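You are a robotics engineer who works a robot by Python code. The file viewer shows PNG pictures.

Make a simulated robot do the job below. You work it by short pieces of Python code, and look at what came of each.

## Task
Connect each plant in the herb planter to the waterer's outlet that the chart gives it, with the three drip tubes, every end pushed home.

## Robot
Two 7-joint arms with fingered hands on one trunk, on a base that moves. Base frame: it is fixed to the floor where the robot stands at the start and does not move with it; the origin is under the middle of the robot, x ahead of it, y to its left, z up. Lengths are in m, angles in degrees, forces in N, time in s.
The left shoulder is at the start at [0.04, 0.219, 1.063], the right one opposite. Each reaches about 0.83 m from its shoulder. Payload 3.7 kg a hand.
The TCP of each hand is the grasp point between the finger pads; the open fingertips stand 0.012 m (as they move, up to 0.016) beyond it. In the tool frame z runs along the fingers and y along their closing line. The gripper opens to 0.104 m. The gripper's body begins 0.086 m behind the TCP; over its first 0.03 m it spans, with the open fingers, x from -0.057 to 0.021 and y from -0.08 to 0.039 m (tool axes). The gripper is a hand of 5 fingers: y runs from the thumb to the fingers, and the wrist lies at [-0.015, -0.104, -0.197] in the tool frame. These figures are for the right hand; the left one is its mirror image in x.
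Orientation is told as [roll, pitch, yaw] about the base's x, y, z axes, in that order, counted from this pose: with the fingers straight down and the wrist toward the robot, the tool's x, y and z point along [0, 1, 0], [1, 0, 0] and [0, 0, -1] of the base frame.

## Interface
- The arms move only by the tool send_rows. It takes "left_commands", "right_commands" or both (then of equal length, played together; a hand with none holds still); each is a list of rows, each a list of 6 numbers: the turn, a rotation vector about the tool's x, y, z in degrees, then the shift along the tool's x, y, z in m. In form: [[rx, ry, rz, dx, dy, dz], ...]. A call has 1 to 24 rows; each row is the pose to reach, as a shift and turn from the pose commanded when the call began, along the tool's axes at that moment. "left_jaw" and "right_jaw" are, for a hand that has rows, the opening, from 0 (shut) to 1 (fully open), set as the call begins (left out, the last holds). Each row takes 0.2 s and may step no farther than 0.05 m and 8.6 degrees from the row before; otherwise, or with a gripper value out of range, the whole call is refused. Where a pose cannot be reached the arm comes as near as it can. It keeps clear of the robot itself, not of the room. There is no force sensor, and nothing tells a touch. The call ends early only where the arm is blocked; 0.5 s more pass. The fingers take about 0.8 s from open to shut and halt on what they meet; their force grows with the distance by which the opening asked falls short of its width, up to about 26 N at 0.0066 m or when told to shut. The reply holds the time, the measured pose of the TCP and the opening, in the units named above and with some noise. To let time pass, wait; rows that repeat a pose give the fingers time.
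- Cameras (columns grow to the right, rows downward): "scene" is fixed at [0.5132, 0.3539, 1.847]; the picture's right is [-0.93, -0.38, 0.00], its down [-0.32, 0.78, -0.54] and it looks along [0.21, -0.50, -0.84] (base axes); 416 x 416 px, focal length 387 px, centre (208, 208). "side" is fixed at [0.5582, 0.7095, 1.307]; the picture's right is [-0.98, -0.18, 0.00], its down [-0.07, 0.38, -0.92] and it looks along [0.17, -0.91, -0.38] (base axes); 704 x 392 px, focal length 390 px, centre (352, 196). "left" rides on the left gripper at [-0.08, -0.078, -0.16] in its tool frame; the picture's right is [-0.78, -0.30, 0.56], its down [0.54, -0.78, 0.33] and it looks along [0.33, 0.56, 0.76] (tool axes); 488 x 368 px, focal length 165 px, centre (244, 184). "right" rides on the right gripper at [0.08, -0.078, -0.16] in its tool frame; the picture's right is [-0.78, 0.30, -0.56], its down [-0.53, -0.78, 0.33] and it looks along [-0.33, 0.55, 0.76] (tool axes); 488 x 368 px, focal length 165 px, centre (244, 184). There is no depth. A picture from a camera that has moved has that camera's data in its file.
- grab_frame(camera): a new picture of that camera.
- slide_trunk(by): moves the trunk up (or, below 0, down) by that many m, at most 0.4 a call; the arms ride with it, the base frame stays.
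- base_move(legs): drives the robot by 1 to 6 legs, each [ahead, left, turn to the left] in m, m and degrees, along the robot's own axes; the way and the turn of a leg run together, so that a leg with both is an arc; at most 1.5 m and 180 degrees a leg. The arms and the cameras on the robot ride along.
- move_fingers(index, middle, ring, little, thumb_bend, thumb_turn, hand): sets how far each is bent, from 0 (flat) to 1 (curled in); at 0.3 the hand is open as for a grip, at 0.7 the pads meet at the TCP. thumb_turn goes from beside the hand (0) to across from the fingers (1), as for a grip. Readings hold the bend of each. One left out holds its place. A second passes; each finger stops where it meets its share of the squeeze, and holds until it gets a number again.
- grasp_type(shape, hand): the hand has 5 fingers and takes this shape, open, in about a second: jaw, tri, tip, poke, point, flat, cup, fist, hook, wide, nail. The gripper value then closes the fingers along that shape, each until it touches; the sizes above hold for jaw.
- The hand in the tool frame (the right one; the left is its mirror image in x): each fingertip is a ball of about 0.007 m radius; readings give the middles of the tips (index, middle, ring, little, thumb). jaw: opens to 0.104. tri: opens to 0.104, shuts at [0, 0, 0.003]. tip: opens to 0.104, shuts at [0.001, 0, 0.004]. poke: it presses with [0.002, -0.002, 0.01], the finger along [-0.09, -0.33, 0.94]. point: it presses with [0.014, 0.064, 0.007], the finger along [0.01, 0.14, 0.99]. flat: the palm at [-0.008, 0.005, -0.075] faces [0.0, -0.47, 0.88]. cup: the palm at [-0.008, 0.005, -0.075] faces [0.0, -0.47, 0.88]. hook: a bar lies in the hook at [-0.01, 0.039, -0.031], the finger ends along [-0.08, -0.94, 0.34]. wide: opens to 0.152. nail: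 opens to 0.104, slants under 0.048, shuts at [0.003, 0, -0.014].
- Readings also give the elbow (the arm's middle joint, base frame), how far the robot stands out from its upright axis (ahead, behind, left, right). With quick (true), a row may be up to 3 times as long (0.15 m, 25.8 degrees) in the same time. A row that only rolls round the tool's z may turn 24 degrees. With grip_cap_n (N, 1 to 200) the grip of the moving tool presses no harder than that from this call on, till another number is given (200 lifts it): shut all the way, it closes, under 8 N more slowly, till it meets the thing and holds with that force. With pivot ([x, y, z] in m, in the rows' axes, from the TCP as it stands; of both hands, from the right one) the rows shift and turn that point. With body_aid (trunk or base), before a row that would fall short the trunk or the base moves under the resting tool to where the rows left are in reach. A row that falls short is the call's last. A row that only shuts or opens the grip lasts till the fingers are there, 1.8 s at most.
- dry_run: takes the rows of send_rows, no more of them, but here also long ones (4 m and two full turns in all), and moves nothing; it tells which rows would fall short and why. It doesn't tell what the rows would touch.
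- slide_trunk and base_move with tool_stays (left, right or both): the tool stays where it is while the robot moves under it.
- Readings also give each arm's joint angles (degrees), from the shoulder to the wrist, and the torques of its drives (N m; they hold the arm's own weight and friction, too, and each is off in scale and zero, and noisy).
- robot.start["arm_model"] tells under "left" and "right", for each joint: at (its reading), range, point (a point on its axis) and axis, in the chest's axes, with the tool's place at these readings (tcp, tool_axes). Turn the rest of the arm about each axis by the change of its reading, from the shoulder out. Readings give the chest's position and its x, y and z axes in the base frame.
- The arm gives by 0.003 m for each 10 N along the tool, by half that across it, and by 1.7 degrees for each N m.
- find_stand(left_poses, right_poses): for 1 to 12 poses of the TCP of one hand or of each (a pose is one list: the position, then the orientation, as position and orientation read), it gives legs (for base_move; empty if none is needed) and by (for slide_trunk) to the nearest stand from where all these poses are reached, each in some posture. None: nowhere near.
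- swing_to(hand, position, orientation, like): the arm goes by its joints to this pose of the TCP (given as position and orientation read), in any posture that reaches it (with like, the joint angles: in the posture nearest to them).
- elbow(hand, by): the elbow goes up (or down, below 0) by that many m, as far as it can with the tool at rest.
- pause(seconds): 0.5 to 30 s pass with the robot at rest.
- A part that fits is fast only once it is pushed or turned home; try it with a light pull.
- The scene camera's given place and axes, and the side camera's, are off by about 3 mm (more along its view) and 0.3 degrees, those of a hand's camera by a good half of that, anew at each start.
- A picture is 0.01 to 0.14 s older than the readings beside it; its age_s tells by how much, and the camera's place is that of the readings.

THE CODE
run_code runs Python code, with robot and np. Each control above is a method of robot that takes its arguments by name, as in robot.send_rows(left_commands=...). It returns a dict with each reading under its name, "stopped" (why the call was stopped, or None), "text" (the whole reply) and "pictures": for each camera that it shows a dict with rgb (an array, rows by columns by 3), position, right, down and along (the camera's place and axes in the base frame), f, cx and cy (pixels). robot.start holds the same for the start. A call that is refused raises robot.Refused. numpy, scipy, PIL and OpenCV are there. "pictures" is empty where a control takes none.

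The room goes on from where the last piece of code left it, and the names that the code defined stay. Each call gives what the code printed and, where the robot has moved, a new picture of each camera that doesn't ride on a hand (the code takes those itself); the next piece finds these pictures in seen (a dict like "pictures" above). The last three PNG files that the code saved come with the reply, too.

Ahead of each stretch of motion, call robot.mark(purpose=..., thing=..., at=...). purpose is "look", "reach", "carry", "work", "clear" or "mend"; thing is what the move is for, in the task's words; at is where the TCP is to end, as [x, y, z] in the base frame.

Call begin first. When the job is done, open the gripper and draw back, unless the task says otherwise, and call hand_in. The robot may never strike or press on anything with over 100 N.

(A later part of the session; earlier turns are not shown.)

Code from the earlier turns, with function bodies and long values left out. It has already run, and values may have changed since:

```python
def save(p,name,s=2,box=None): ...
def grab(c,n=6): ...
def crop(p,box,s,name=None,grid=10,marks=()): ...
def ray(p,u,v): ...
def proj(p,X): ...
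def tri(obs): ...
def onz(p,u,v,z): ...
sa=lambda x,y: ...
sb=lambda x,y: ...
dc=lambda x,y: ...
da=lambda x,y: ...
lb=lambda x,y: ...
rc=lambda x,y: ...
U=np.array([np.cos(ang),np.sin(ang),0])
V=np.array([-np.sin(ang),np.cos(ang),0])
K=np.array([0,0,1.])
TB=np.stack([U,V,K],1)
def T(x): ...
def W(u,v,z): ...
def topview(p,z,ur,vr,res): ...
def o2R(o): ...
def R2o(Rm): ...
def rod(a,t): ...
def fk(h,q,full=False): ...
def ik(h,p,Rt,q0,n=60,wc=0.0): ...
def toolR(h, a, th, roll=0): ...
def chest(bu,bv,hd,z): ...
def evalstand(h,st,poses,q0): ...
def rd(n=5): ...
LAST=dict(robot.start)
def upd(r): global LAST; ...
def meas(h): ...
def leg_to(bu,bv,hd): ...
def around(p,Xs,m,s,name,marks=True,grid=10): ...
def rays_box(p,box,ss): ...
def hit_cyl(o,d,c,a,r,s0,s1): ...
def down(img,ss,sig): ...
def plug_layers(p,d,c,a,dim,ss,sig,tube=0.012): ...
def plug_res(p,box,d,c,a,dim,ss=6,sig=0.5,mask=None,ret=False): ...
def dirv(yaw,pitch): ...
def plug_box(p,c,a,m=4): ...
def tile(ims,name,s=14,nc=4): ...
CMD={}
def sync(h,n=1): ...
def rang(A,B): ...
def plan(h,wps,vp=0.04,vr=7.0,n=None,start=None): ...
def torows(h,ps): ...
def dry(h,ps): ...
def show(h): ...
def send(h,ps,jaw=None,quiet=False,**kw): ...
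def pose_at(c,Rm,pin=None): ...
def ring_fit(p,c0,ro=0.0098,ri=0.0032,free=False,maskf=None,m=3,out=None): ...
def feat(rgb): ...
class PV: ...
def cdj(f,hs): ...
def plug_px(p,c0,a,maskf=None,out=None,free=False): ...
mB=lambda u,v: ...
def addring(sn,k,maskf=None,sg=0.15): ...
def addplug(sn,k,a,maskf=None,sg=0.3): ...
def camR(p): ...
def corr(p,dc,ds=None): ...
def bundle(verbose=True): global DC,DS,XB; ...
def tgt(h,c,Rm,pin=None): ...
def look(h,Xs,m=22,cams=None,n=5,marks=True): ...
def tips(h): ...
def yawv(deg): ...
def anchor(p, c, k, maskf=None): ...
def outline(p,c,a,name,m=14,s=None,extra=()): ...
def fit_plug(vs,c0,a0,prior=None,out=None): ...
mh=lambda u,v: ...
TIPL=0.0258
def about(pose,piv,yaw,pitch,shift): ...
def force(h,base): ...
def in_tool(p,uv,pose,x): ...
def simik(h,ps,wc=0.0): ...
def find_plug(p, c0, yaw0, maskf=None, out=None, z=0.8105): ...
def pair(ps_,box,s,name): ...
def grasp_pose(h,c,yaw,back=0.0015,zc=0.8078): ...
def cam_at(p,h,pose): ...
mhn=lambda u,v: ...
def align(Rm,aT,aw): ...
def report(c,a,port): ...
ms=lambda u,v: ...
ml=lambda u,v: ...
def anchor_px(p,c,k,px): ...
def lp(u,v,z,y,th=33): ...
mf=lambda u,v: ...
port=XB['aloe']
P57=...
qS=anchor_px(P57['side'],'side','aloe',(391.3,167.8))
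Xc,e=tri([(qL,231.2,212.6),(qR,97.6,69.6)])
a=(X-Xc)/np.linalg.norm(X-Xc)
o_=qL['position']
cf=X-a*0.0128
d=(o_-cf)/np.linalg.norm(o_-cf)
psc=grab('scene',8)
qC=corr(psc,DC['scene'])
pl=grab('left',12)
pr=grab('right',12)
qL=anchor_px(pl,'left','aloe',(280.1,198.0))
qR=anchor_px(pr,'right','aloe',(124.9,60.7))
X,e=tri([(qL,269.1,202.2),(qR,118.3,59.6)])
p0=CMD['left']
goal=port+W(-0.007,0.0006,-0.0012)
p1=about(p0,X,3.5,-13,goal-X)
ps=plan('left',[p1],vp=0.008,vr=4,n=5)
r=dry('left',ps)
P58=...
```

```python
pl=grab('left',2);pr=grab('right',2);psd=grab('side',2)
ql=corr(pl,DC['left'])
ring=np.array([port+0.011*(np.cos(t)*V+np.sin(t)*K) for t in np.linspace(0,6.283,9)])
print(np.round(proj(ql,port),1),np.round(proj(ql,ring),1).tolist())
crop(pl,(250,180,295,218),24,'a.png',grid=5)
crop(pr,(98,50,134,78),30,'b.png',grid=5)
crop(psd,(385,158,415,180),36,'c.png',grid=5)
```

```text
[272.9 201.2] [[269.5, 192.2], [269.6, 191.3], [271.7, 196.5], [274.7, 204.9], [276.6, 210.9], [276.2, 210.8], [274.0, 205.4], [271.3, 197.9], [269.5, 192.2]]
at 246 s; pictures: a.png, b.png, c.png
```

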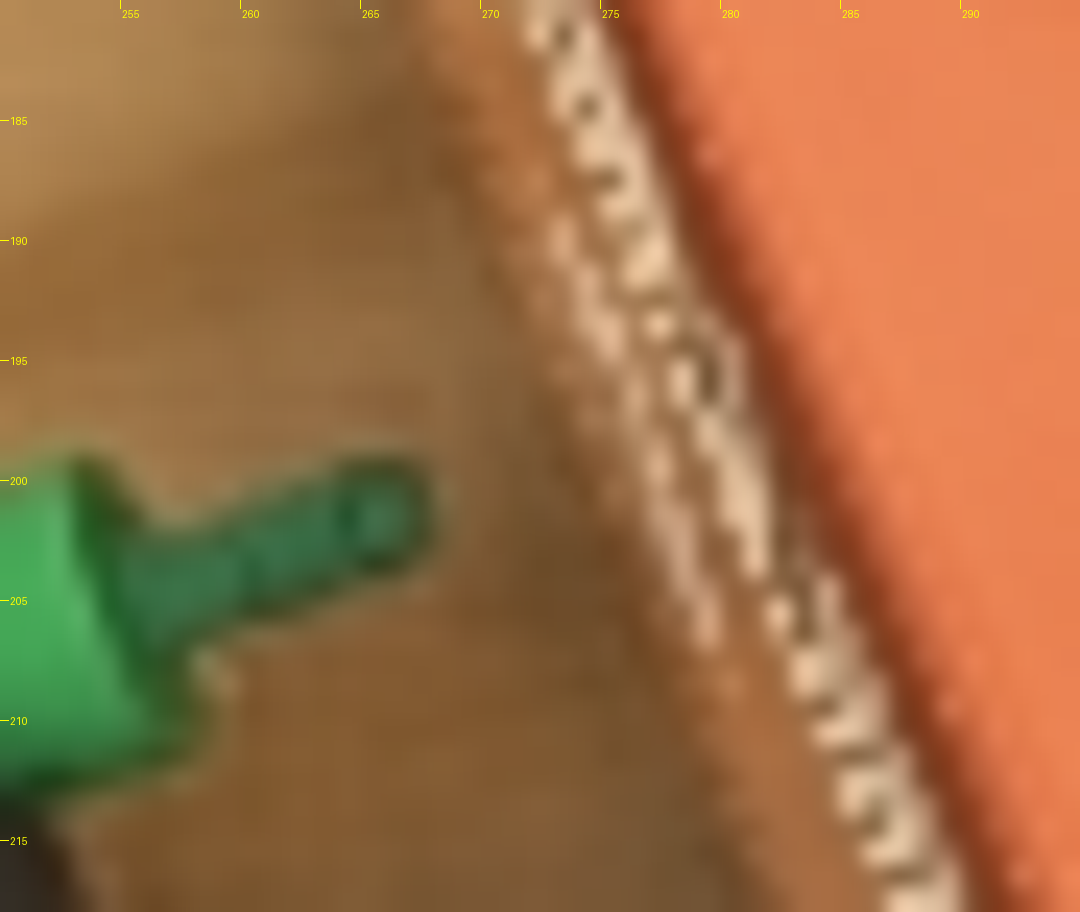

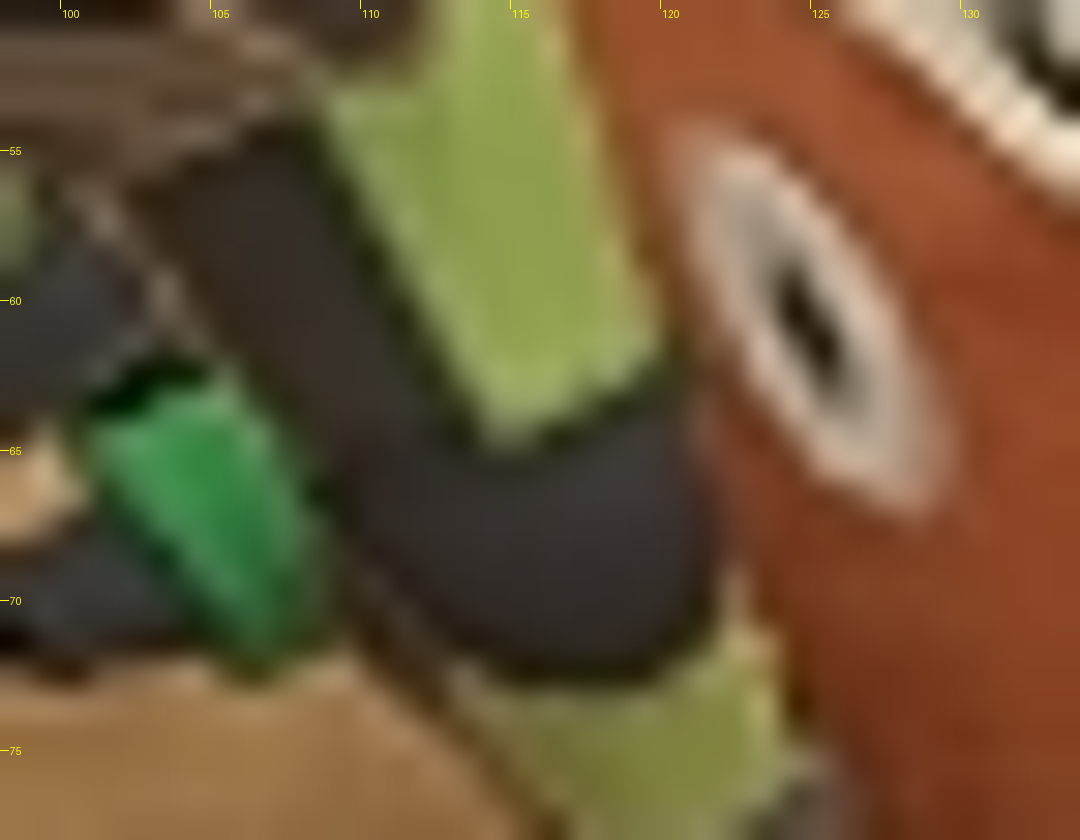

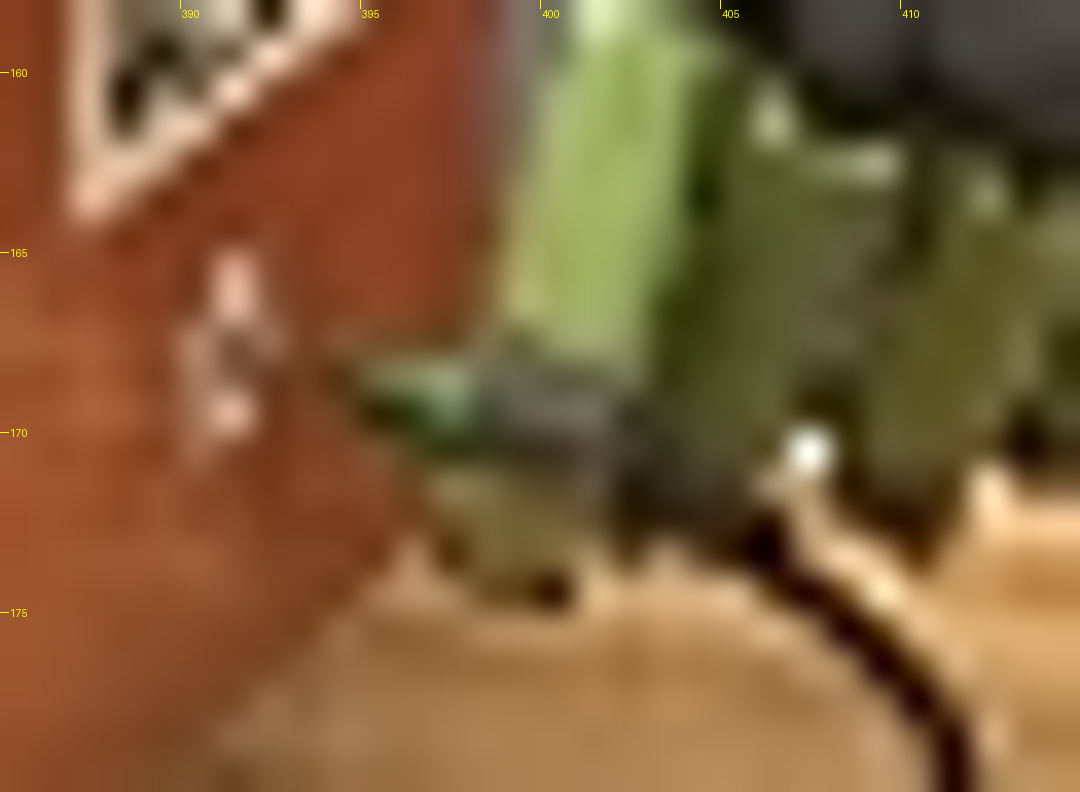

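```python
qL0=anchor_px(P58['left'],'left','aloe',(276.7,198.8));qR0=anchor_px(P58['right'],'right','aloe',(124.9,60.7))
X0,e=tri([(qL0,268.3,202.4),(qR0,120.6,62.2)]);print('tip t240',np.round((X0-port)@TB*1e3,1),e)
Xr0,e=tri([(qL0,234.6,212.0),(qR0,103.9,68.0)]);print('rear t240',np.round((Xr0-port)@TB*1e3,1),e)
a=(X0-Xr0)/np.linalg.norm(X0-Xr0);print(np.linalg.norm(X0-Xr0));report(X0-a*TIPL,a,port)
qL=anchor_px(pl,'left','aloe',(276.8,198.6));qR=anchor_px(pr,'right','aloe',(124.9,60.7));qS=anchor_px(psd,'side','aloe',(391.3,167.8))
X,e=tri([(qL,267.5,201.4),(qS,394.2,168.0)]);print('tip t245 L+S',np.round((X-port)@TB*1e3,1),e,proj(qR,X))
print('ring dir in left',proj(qL,port+V*0.001)-proj(qL,port),proj(qL,port+K*0.001)-proj(qL,port),proj(qL,port+U*0.001)-proj(qL,port))
print('ring dir in right',proj(qR,port+V*0.001)-proj(qR,port),proj(qR,port+K*0.001)-proj(qR,port),proj(qR,port+U*0.001)-proj(qR,port))
pl2=grab('left',1);pr2=grab('right',1)
crop(pl2,(228,186,286,222),19,'a.png',grid=5);crop(pr2,(94,50,134,78),27,'b.png',grid=5)
```

```text
tip t240 [-9.5  0.4 -1.8] [array([-0.41, -0.25]), array([0.27, 0.15])]
rear t240 [-46.5   3.4  -6.9] [array([0.58, 0.45]), array([-0.49, -0.31])]
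0.03745377642280901
centre rel [-35.    2.5  -5.3] tip rel [-9.5  0.4 -1.8] yaw -4.7 pitch 7.8
tip t245 L+S [-10.5  -0.3   0.8] [array([-0.6 ,  0.44]), array([-0.2 , -0.04])] [120.45766377  61.44073436]
ring dir in left [-0.331624   -0.83891033] [-0.08476228 -0.41640611] [ 0.94517801 -0.31552708]
ring dir in right [-0.37047263 -0.31117028] [-0.07940612 -0.47104073] [ 0.41803227 -0.09443186]
at 250 s; pictures: a.png, b.png
```

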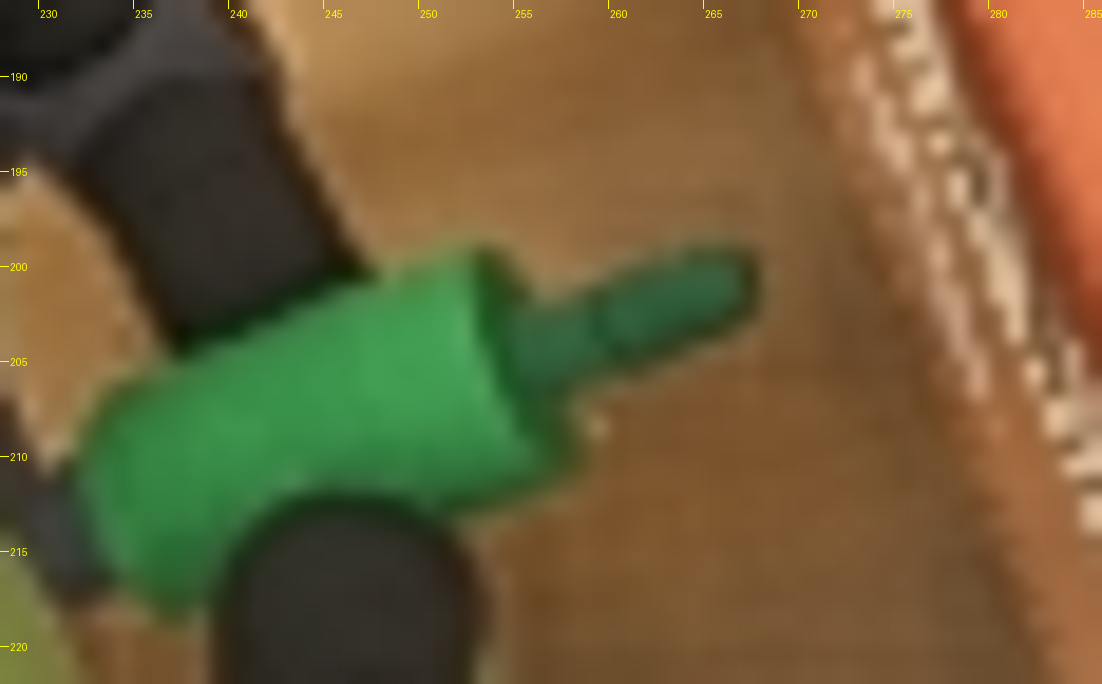

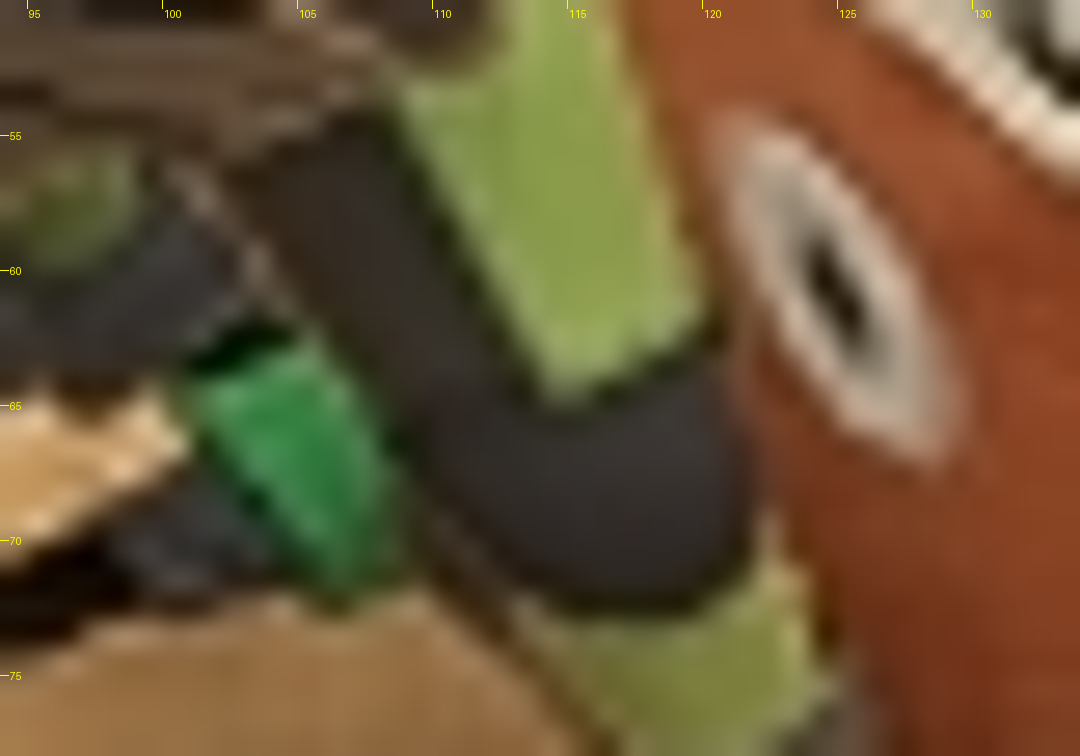

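```python
p0=CMD['left']
p1=(p0[0]+W(0.0068,-0.0012,-0.0002),p0[1])
robot.mark(purpose='carry',thing='tube from the 1 DROP outlet to the ALOE port',at=[float(x) for x in p1[0]])
send('left',plan('left',[p1],n=2));BASE=LAST
pl=grab('left',1);pr=grab('right',1);psd=grab('side',2)
crop(pl,(228,186,286,222),19,'a.png',grid=5);crop(pr,(94,50,134,78),27,'b.png',grid=5);crop(psd,(385,158,415,180),36,'c.png',grid=5)
```

```text
left t 251.4 tcp [ 0.7866 -0.4839  0.8249] meas-cmd mm [-0.9 -0.5  0.7] rot [-0.11 -0.21 -0.17] w 0.0077 stopped None
   tips [-0.0034, 0.0098, -0.0137] [-0.0028, -0.0125, -0.0162] bend [0.75, 1.0, 1.0, 1.0, 0.5, 1.0] 
   q [86.5, 3.8, -95.7, 62.5, -126.7, 103.4, -31.4] tq [12.0, -0.37, 6.34, -0.18, -0.66, 0.16, 0.0] elbow [ 0.5077 -0.3843  1.0398] chest [ 0.1918 -0.6603  1.0627]
at 254 s; pictures: scene, side, a.png, b.png, c.png
```

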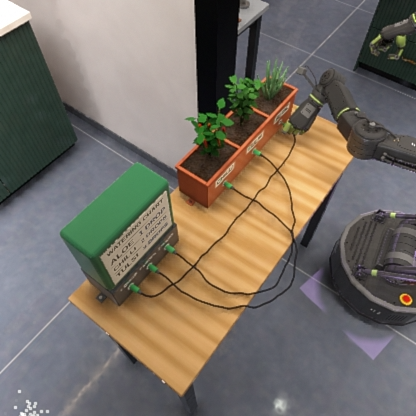

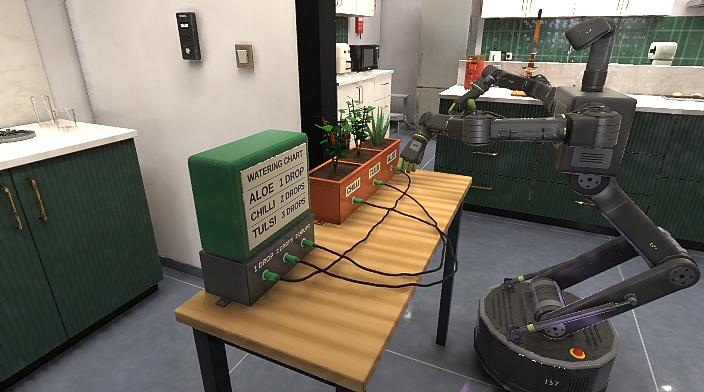

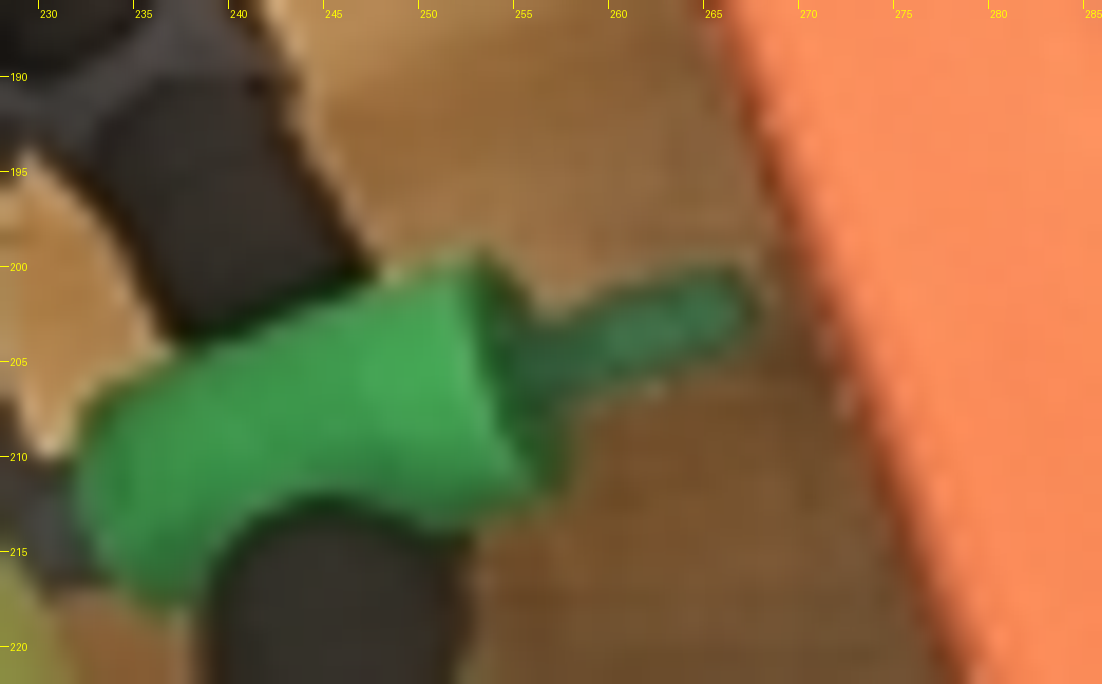

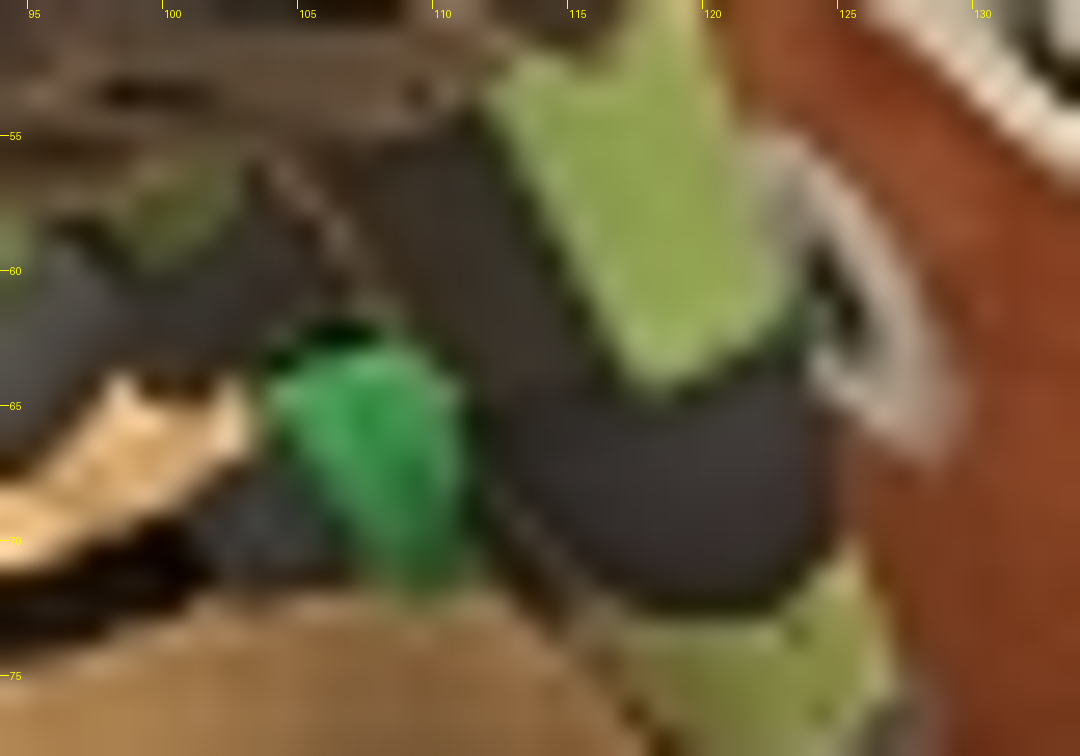

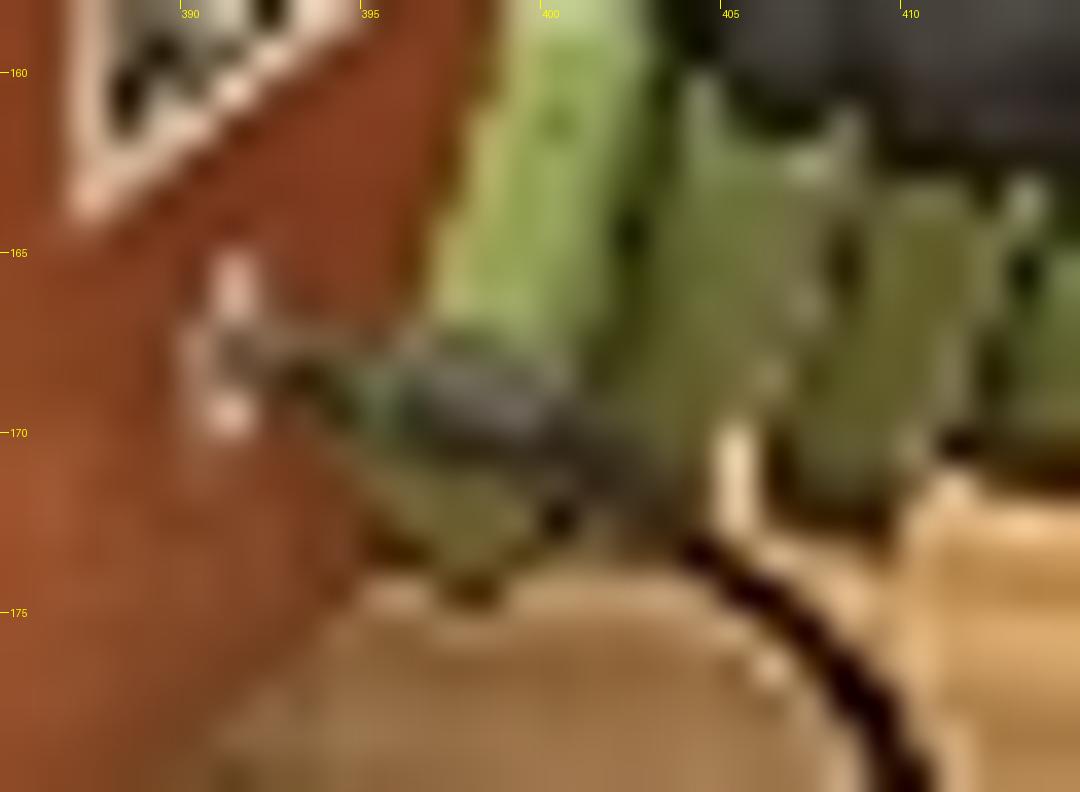

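```python
qL=anchor_px(pl,'left','aloe',(269.95,199.66));qR=anchor_px(pr,'right','aloe',(124.9,60.7))
X,e=tri([(qL,267.3,201.8),(qR,123.5,61.4)]);print('tip',np.round((X-port)@TB*1e3,1),e)
Xr,e=tri([(qL,234.3,212.2),(qR,106.7,68.3)]);print('rear',np.round((Xr-port)@TB*1e3,1),e)
a=(X-Xr)/np.linalg.norm(X-Xr);print(np.linalg.norm(X-Xr));report(X-a*TIPL,a,port)
dz=float(np.clip(a[2]*0.026,0.003,0.0065));dv=float(np.clip((a@V)*0.026,-0.0035,0))
p0=CMD['left']
rows=[W(0.0015,0.0009,0.0003),W(0.0038,0.0008,0.0004),W(0.0058,0.0006,0.0009),W(0.0073,0.0006+dv*0.5,0.0003+dz*0.55),W(0.0085,0.0006+dv,0.0003+dz)]
ps=[(p0[0]+d,p0[1]) for d in rows]
robot.mark(purpose='work',thing='drip tube end into the ALOE port',at=[float(x) for x in ps[-1][0]+U*0.012])
send('left',ps);print(force('left',BASE))
pl=grab('left',1);pr=grab('right',1);psd=grab('side',2)
crop(pl,(228,186,286,222),19,'a.png',grid=5);crop(pr,(94,50,134,78),27,'b.png',grid=5);crop(psd,(385,158,415,180),36,'c.png',grid=5)
```

```text
tip [-3.5 -0.7 -0.6] [array([-0.35, -0.22]), array([0.23, 0.13])]
rear [-40.8   3.2  -9. ] [array([0.24, 0.2 ]), array([-0.2 , -0.13])]
0.03844012570892555
centre rel [-28.6   1.9  -6.3] tip rel [-3.5 -0.7 -0.6] yaw -5.9 pitch 12.7
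left t 255.8 tcp [ 0.7938 -0.4839  0.8278] meas-cmd mm [-2.2  1.6 -2.4] rot [-0.22 -0.02  0.03] w 0.0077 stopped None
   tips [-0.0034, 0.0098, -0.0137] [-0.0028, -0.0125, -0.0162] bend [0.75, 1.0, 1.0, 1.0, 0.5, 1.0] 
   q [87.0, 2.2, -95.7, 59.1, -126.5, 102.7, -33.1] tq [14.27, -2.14, 7.79, -0.08, -1.03, -0.54, 0.01] elbow [ 0.5096 -0.3923  1.0448] chest [ 0.1917 -0.6597  1.0627]
[ 2.2 -2.9  3.1]
at 257 s; pictures: scene, side, a.png, b.png, c.png
```

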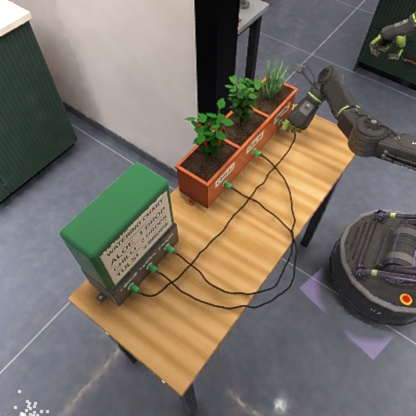

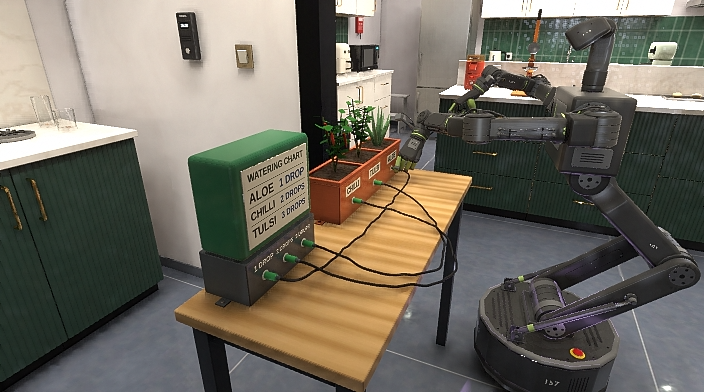

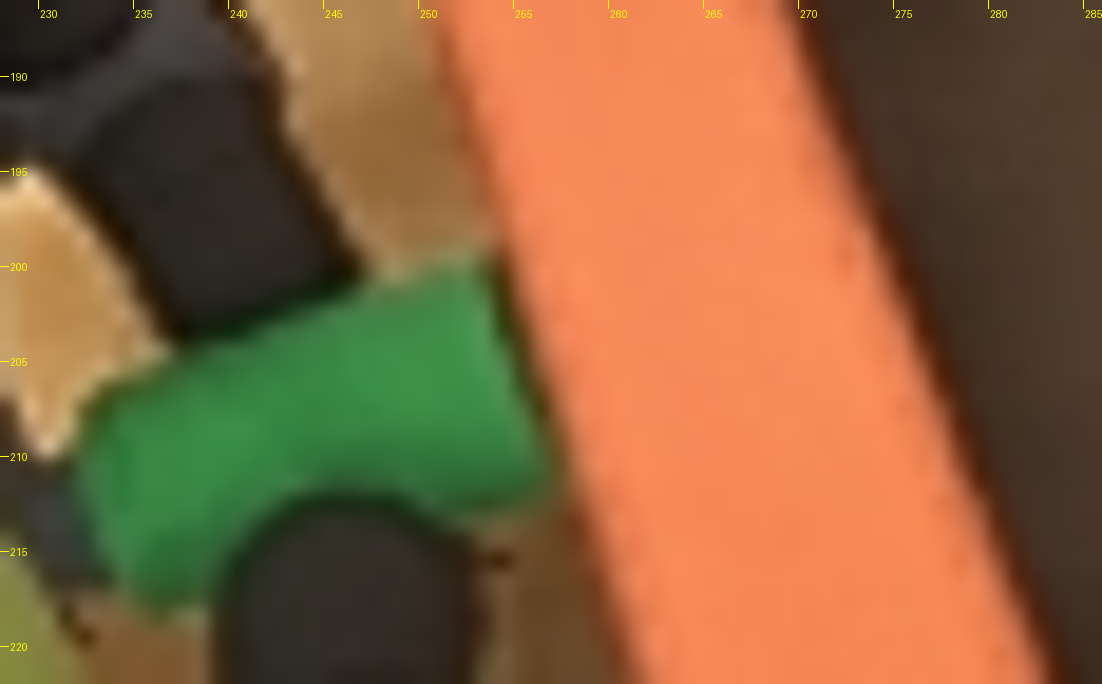

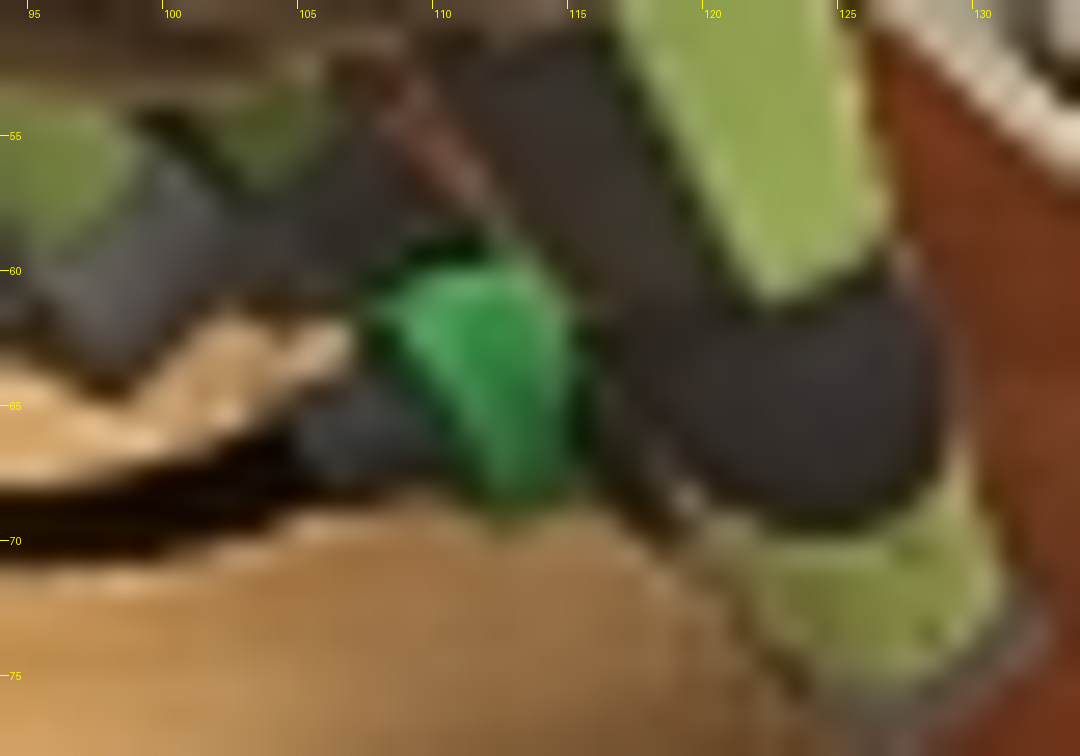

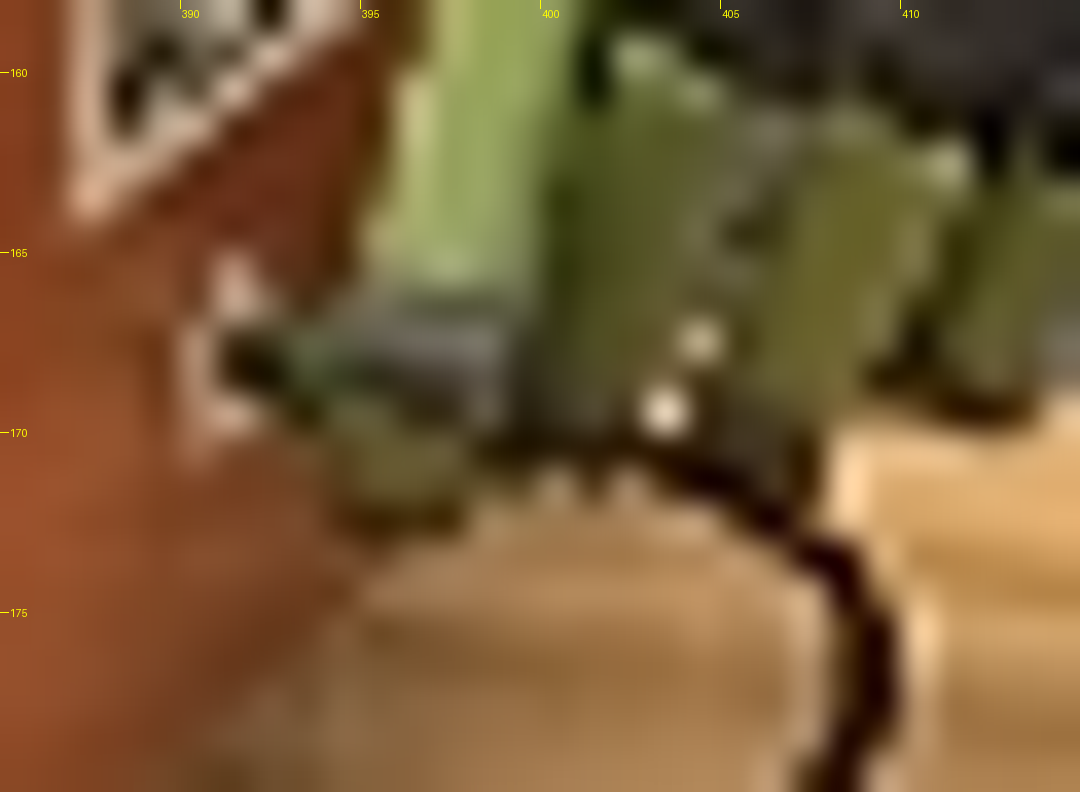

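```python
pH=CMD['left']
ps=[(pH[0]+d,pH[1]) for d in (W(0.002,0,0),W(0.005,0,0),W(0.0085,-0.0001,0),W(0.012,-0.0003,0),W(0.015,-0.0006,-0.0002),W(0.0175,-0.0008,-0.0003),W(0.0195,-0.001,-0.0004))]
send('left',ps);print(force('left',BASE))
pl=grab('left',1);pr=grab('right',2);psd=grab('side',2)
qR=corr(pr,DC['right'])
crop(pr,(96,44,144,82),22,'b.png',grid=5);crop(psd,(380,150,415,180),31,'c.png',grid=5);crop(pl,(195,160,300,260),10,'a.png',grid=5)
qRa=anchor_px(pr,'right','aloe',(124.9,60.7));print([np.round(proj(qRa,port-U*d),1) for d in (0.0336,0.0295,0.026)])
```

```text
left t 258.3 tcp [ 0.8074 -0.4851  0.8306] meas-cmd mm [-8.1  1.3  0.8] rot [-0.03  0.1   0.53] w 0.0078 stopped None
   tips [-0.0034, 0.0098, -0.0137] [0.0006, -0.0122, -0.0158] bend [0.74, 1.0, 1.0, 1.0, 0.5, 1.0] 
   q [87.0, -1.3, -96.0, 50.9, -126.5, 100.4, -36.6] tq [15.82, -2.14, 6.98, -1.08, -2.5, -2.41, 0.24] elbow [ 0.5113 -0.413   1.0434] chest [ 0.1892 -0.6587  1.0614]
[13.9 -2.2  1.2]
[array([110.2,  64. ]), array([112.1,  63.6]), array([113.6,  63.2])]
at 259 s; pictures: scene, side, b.png, c.png, a.png
```

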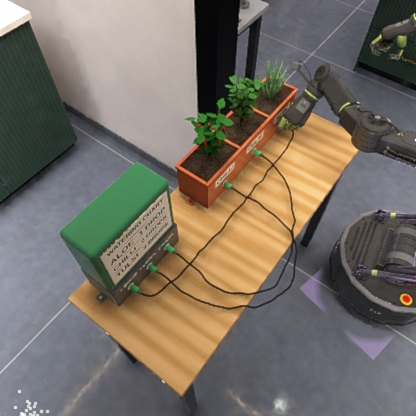

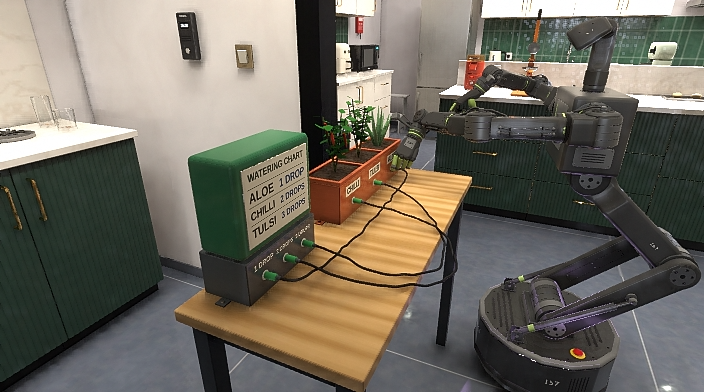

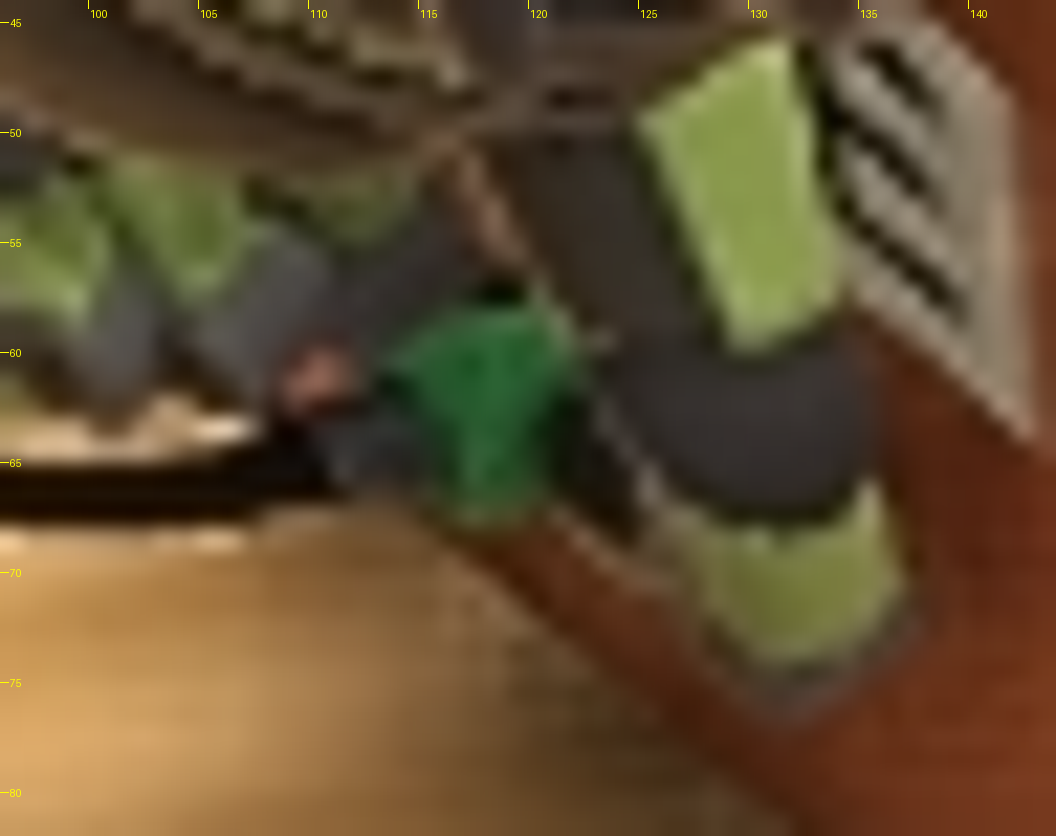

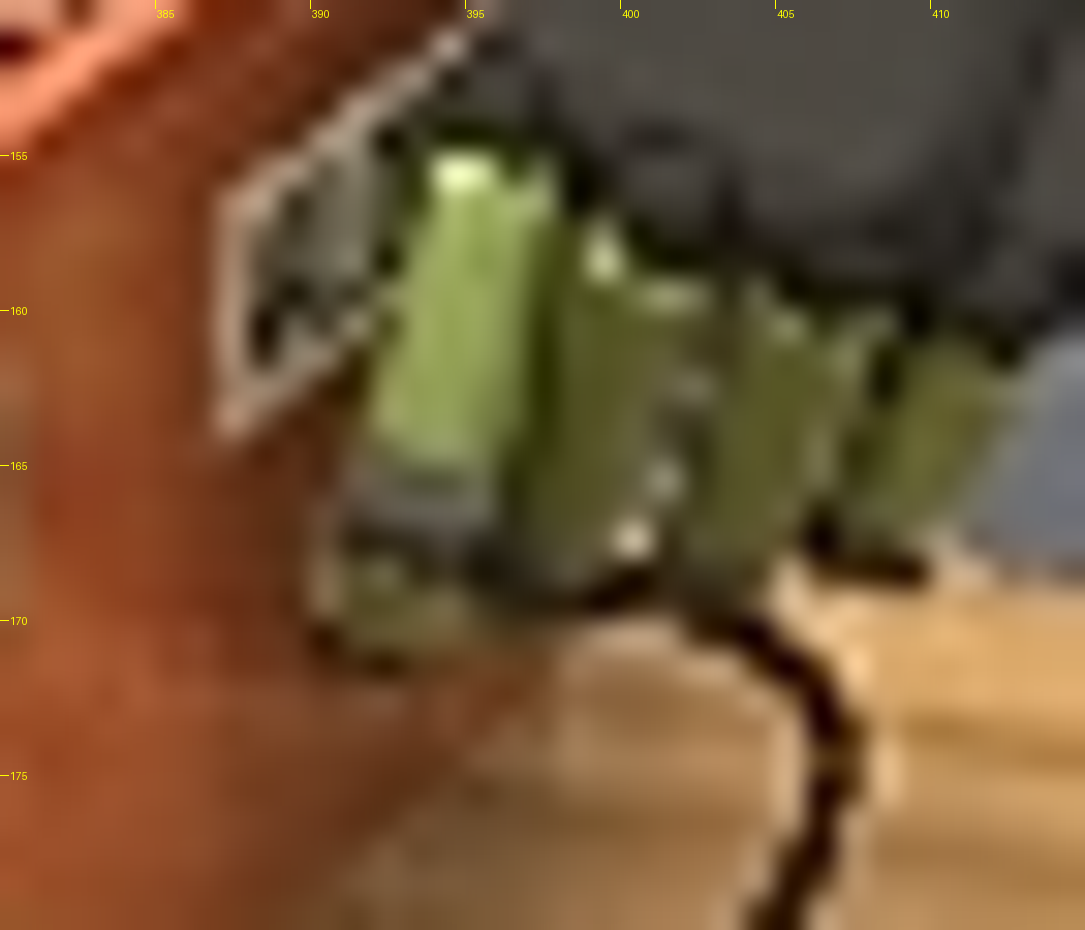

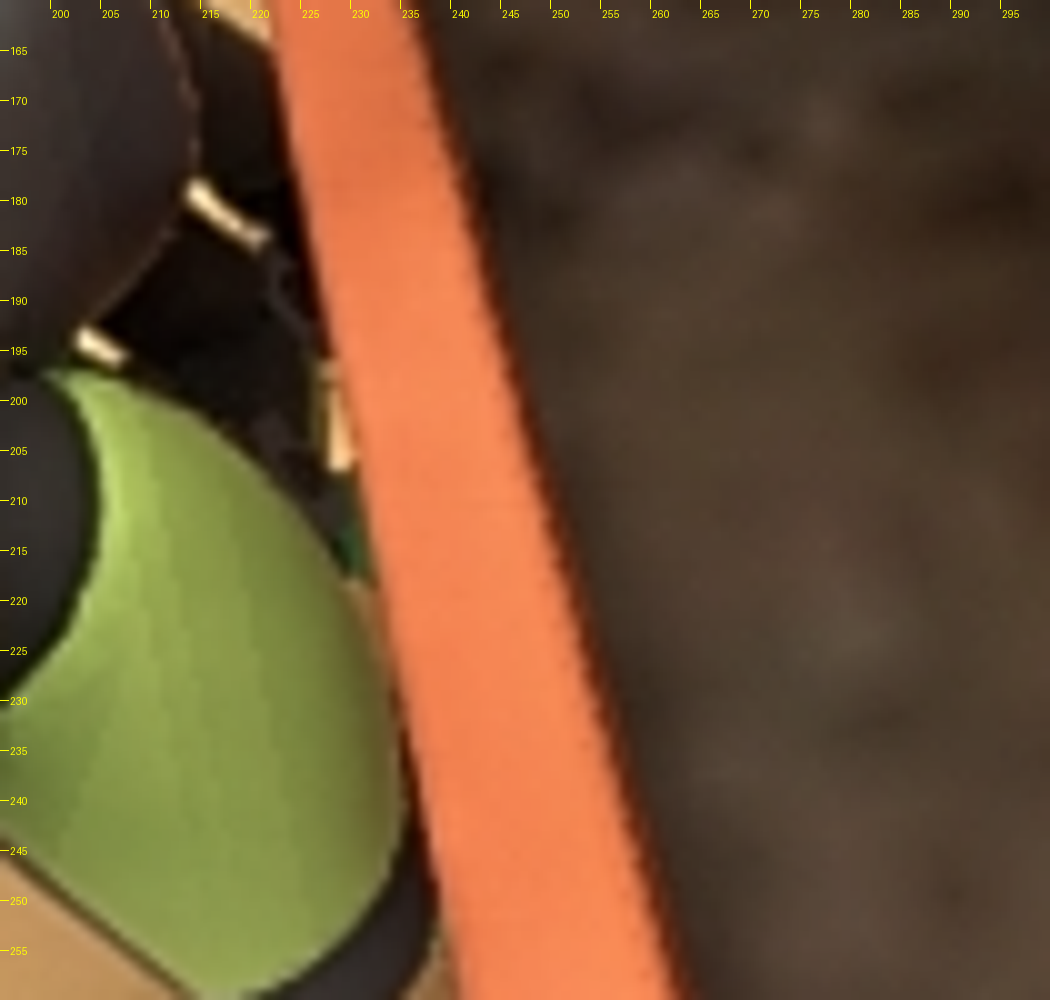

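```python
prF=pr
pF=CMD['left']
robot.mark(purpose='work',thing='light pull on the tube end in the ALOE port',at=[float(x) for x in pF[0]-U*0.014])
ps=[(pF[0]+d,pF[1]) for d in (W(-0.004,0.0004,0.0002),W(-0.008,0.0008,0.0003),W(-0.0115,0.0012,0.0004),W(-0.0138,0.0014,0.0004))]
send('left',ps);print(force('left',BASE))
pl=grab('left',1);pr=grab('right',2);psd=grab('side',2)
crop(pr,(96,44,144,82),22,'b.png',grid=5);crop(psd,(380,150,415,180),31,'c.png',grid=5);crop(pl,(195,160,300,260),10,'a.png',grid=5)
```

```text
left t 259.9 tcp [ 0.8036 -0.4844  0.8293] meas-cmd mm [ 1.9  0.6 -0.9] rot [-0.13  0.09  0.13] w 0.0074 stopped None
   tips [-0.0041, 0.01, -0.0144] [-0.0022, -0.0129, -0.0153] bend [0.74, 1.0, 1.0, 1.0, 0.5, 1.0] 
   q [87.2, 0.7, -95.9, 55.3, -126.4, 101.5, -34.9] tq [11.69, -1.29, 5.99, 0.15, 0.2, 0.64, -0.28] elbow [ 0.5116 -0.402   1.0444] chest [ 0.1928 -0.6585  1.0619]
[-4.5 -1.1 -0.5]
at 260 s; pictures: scene, side, b.png, c.png, a.png
```

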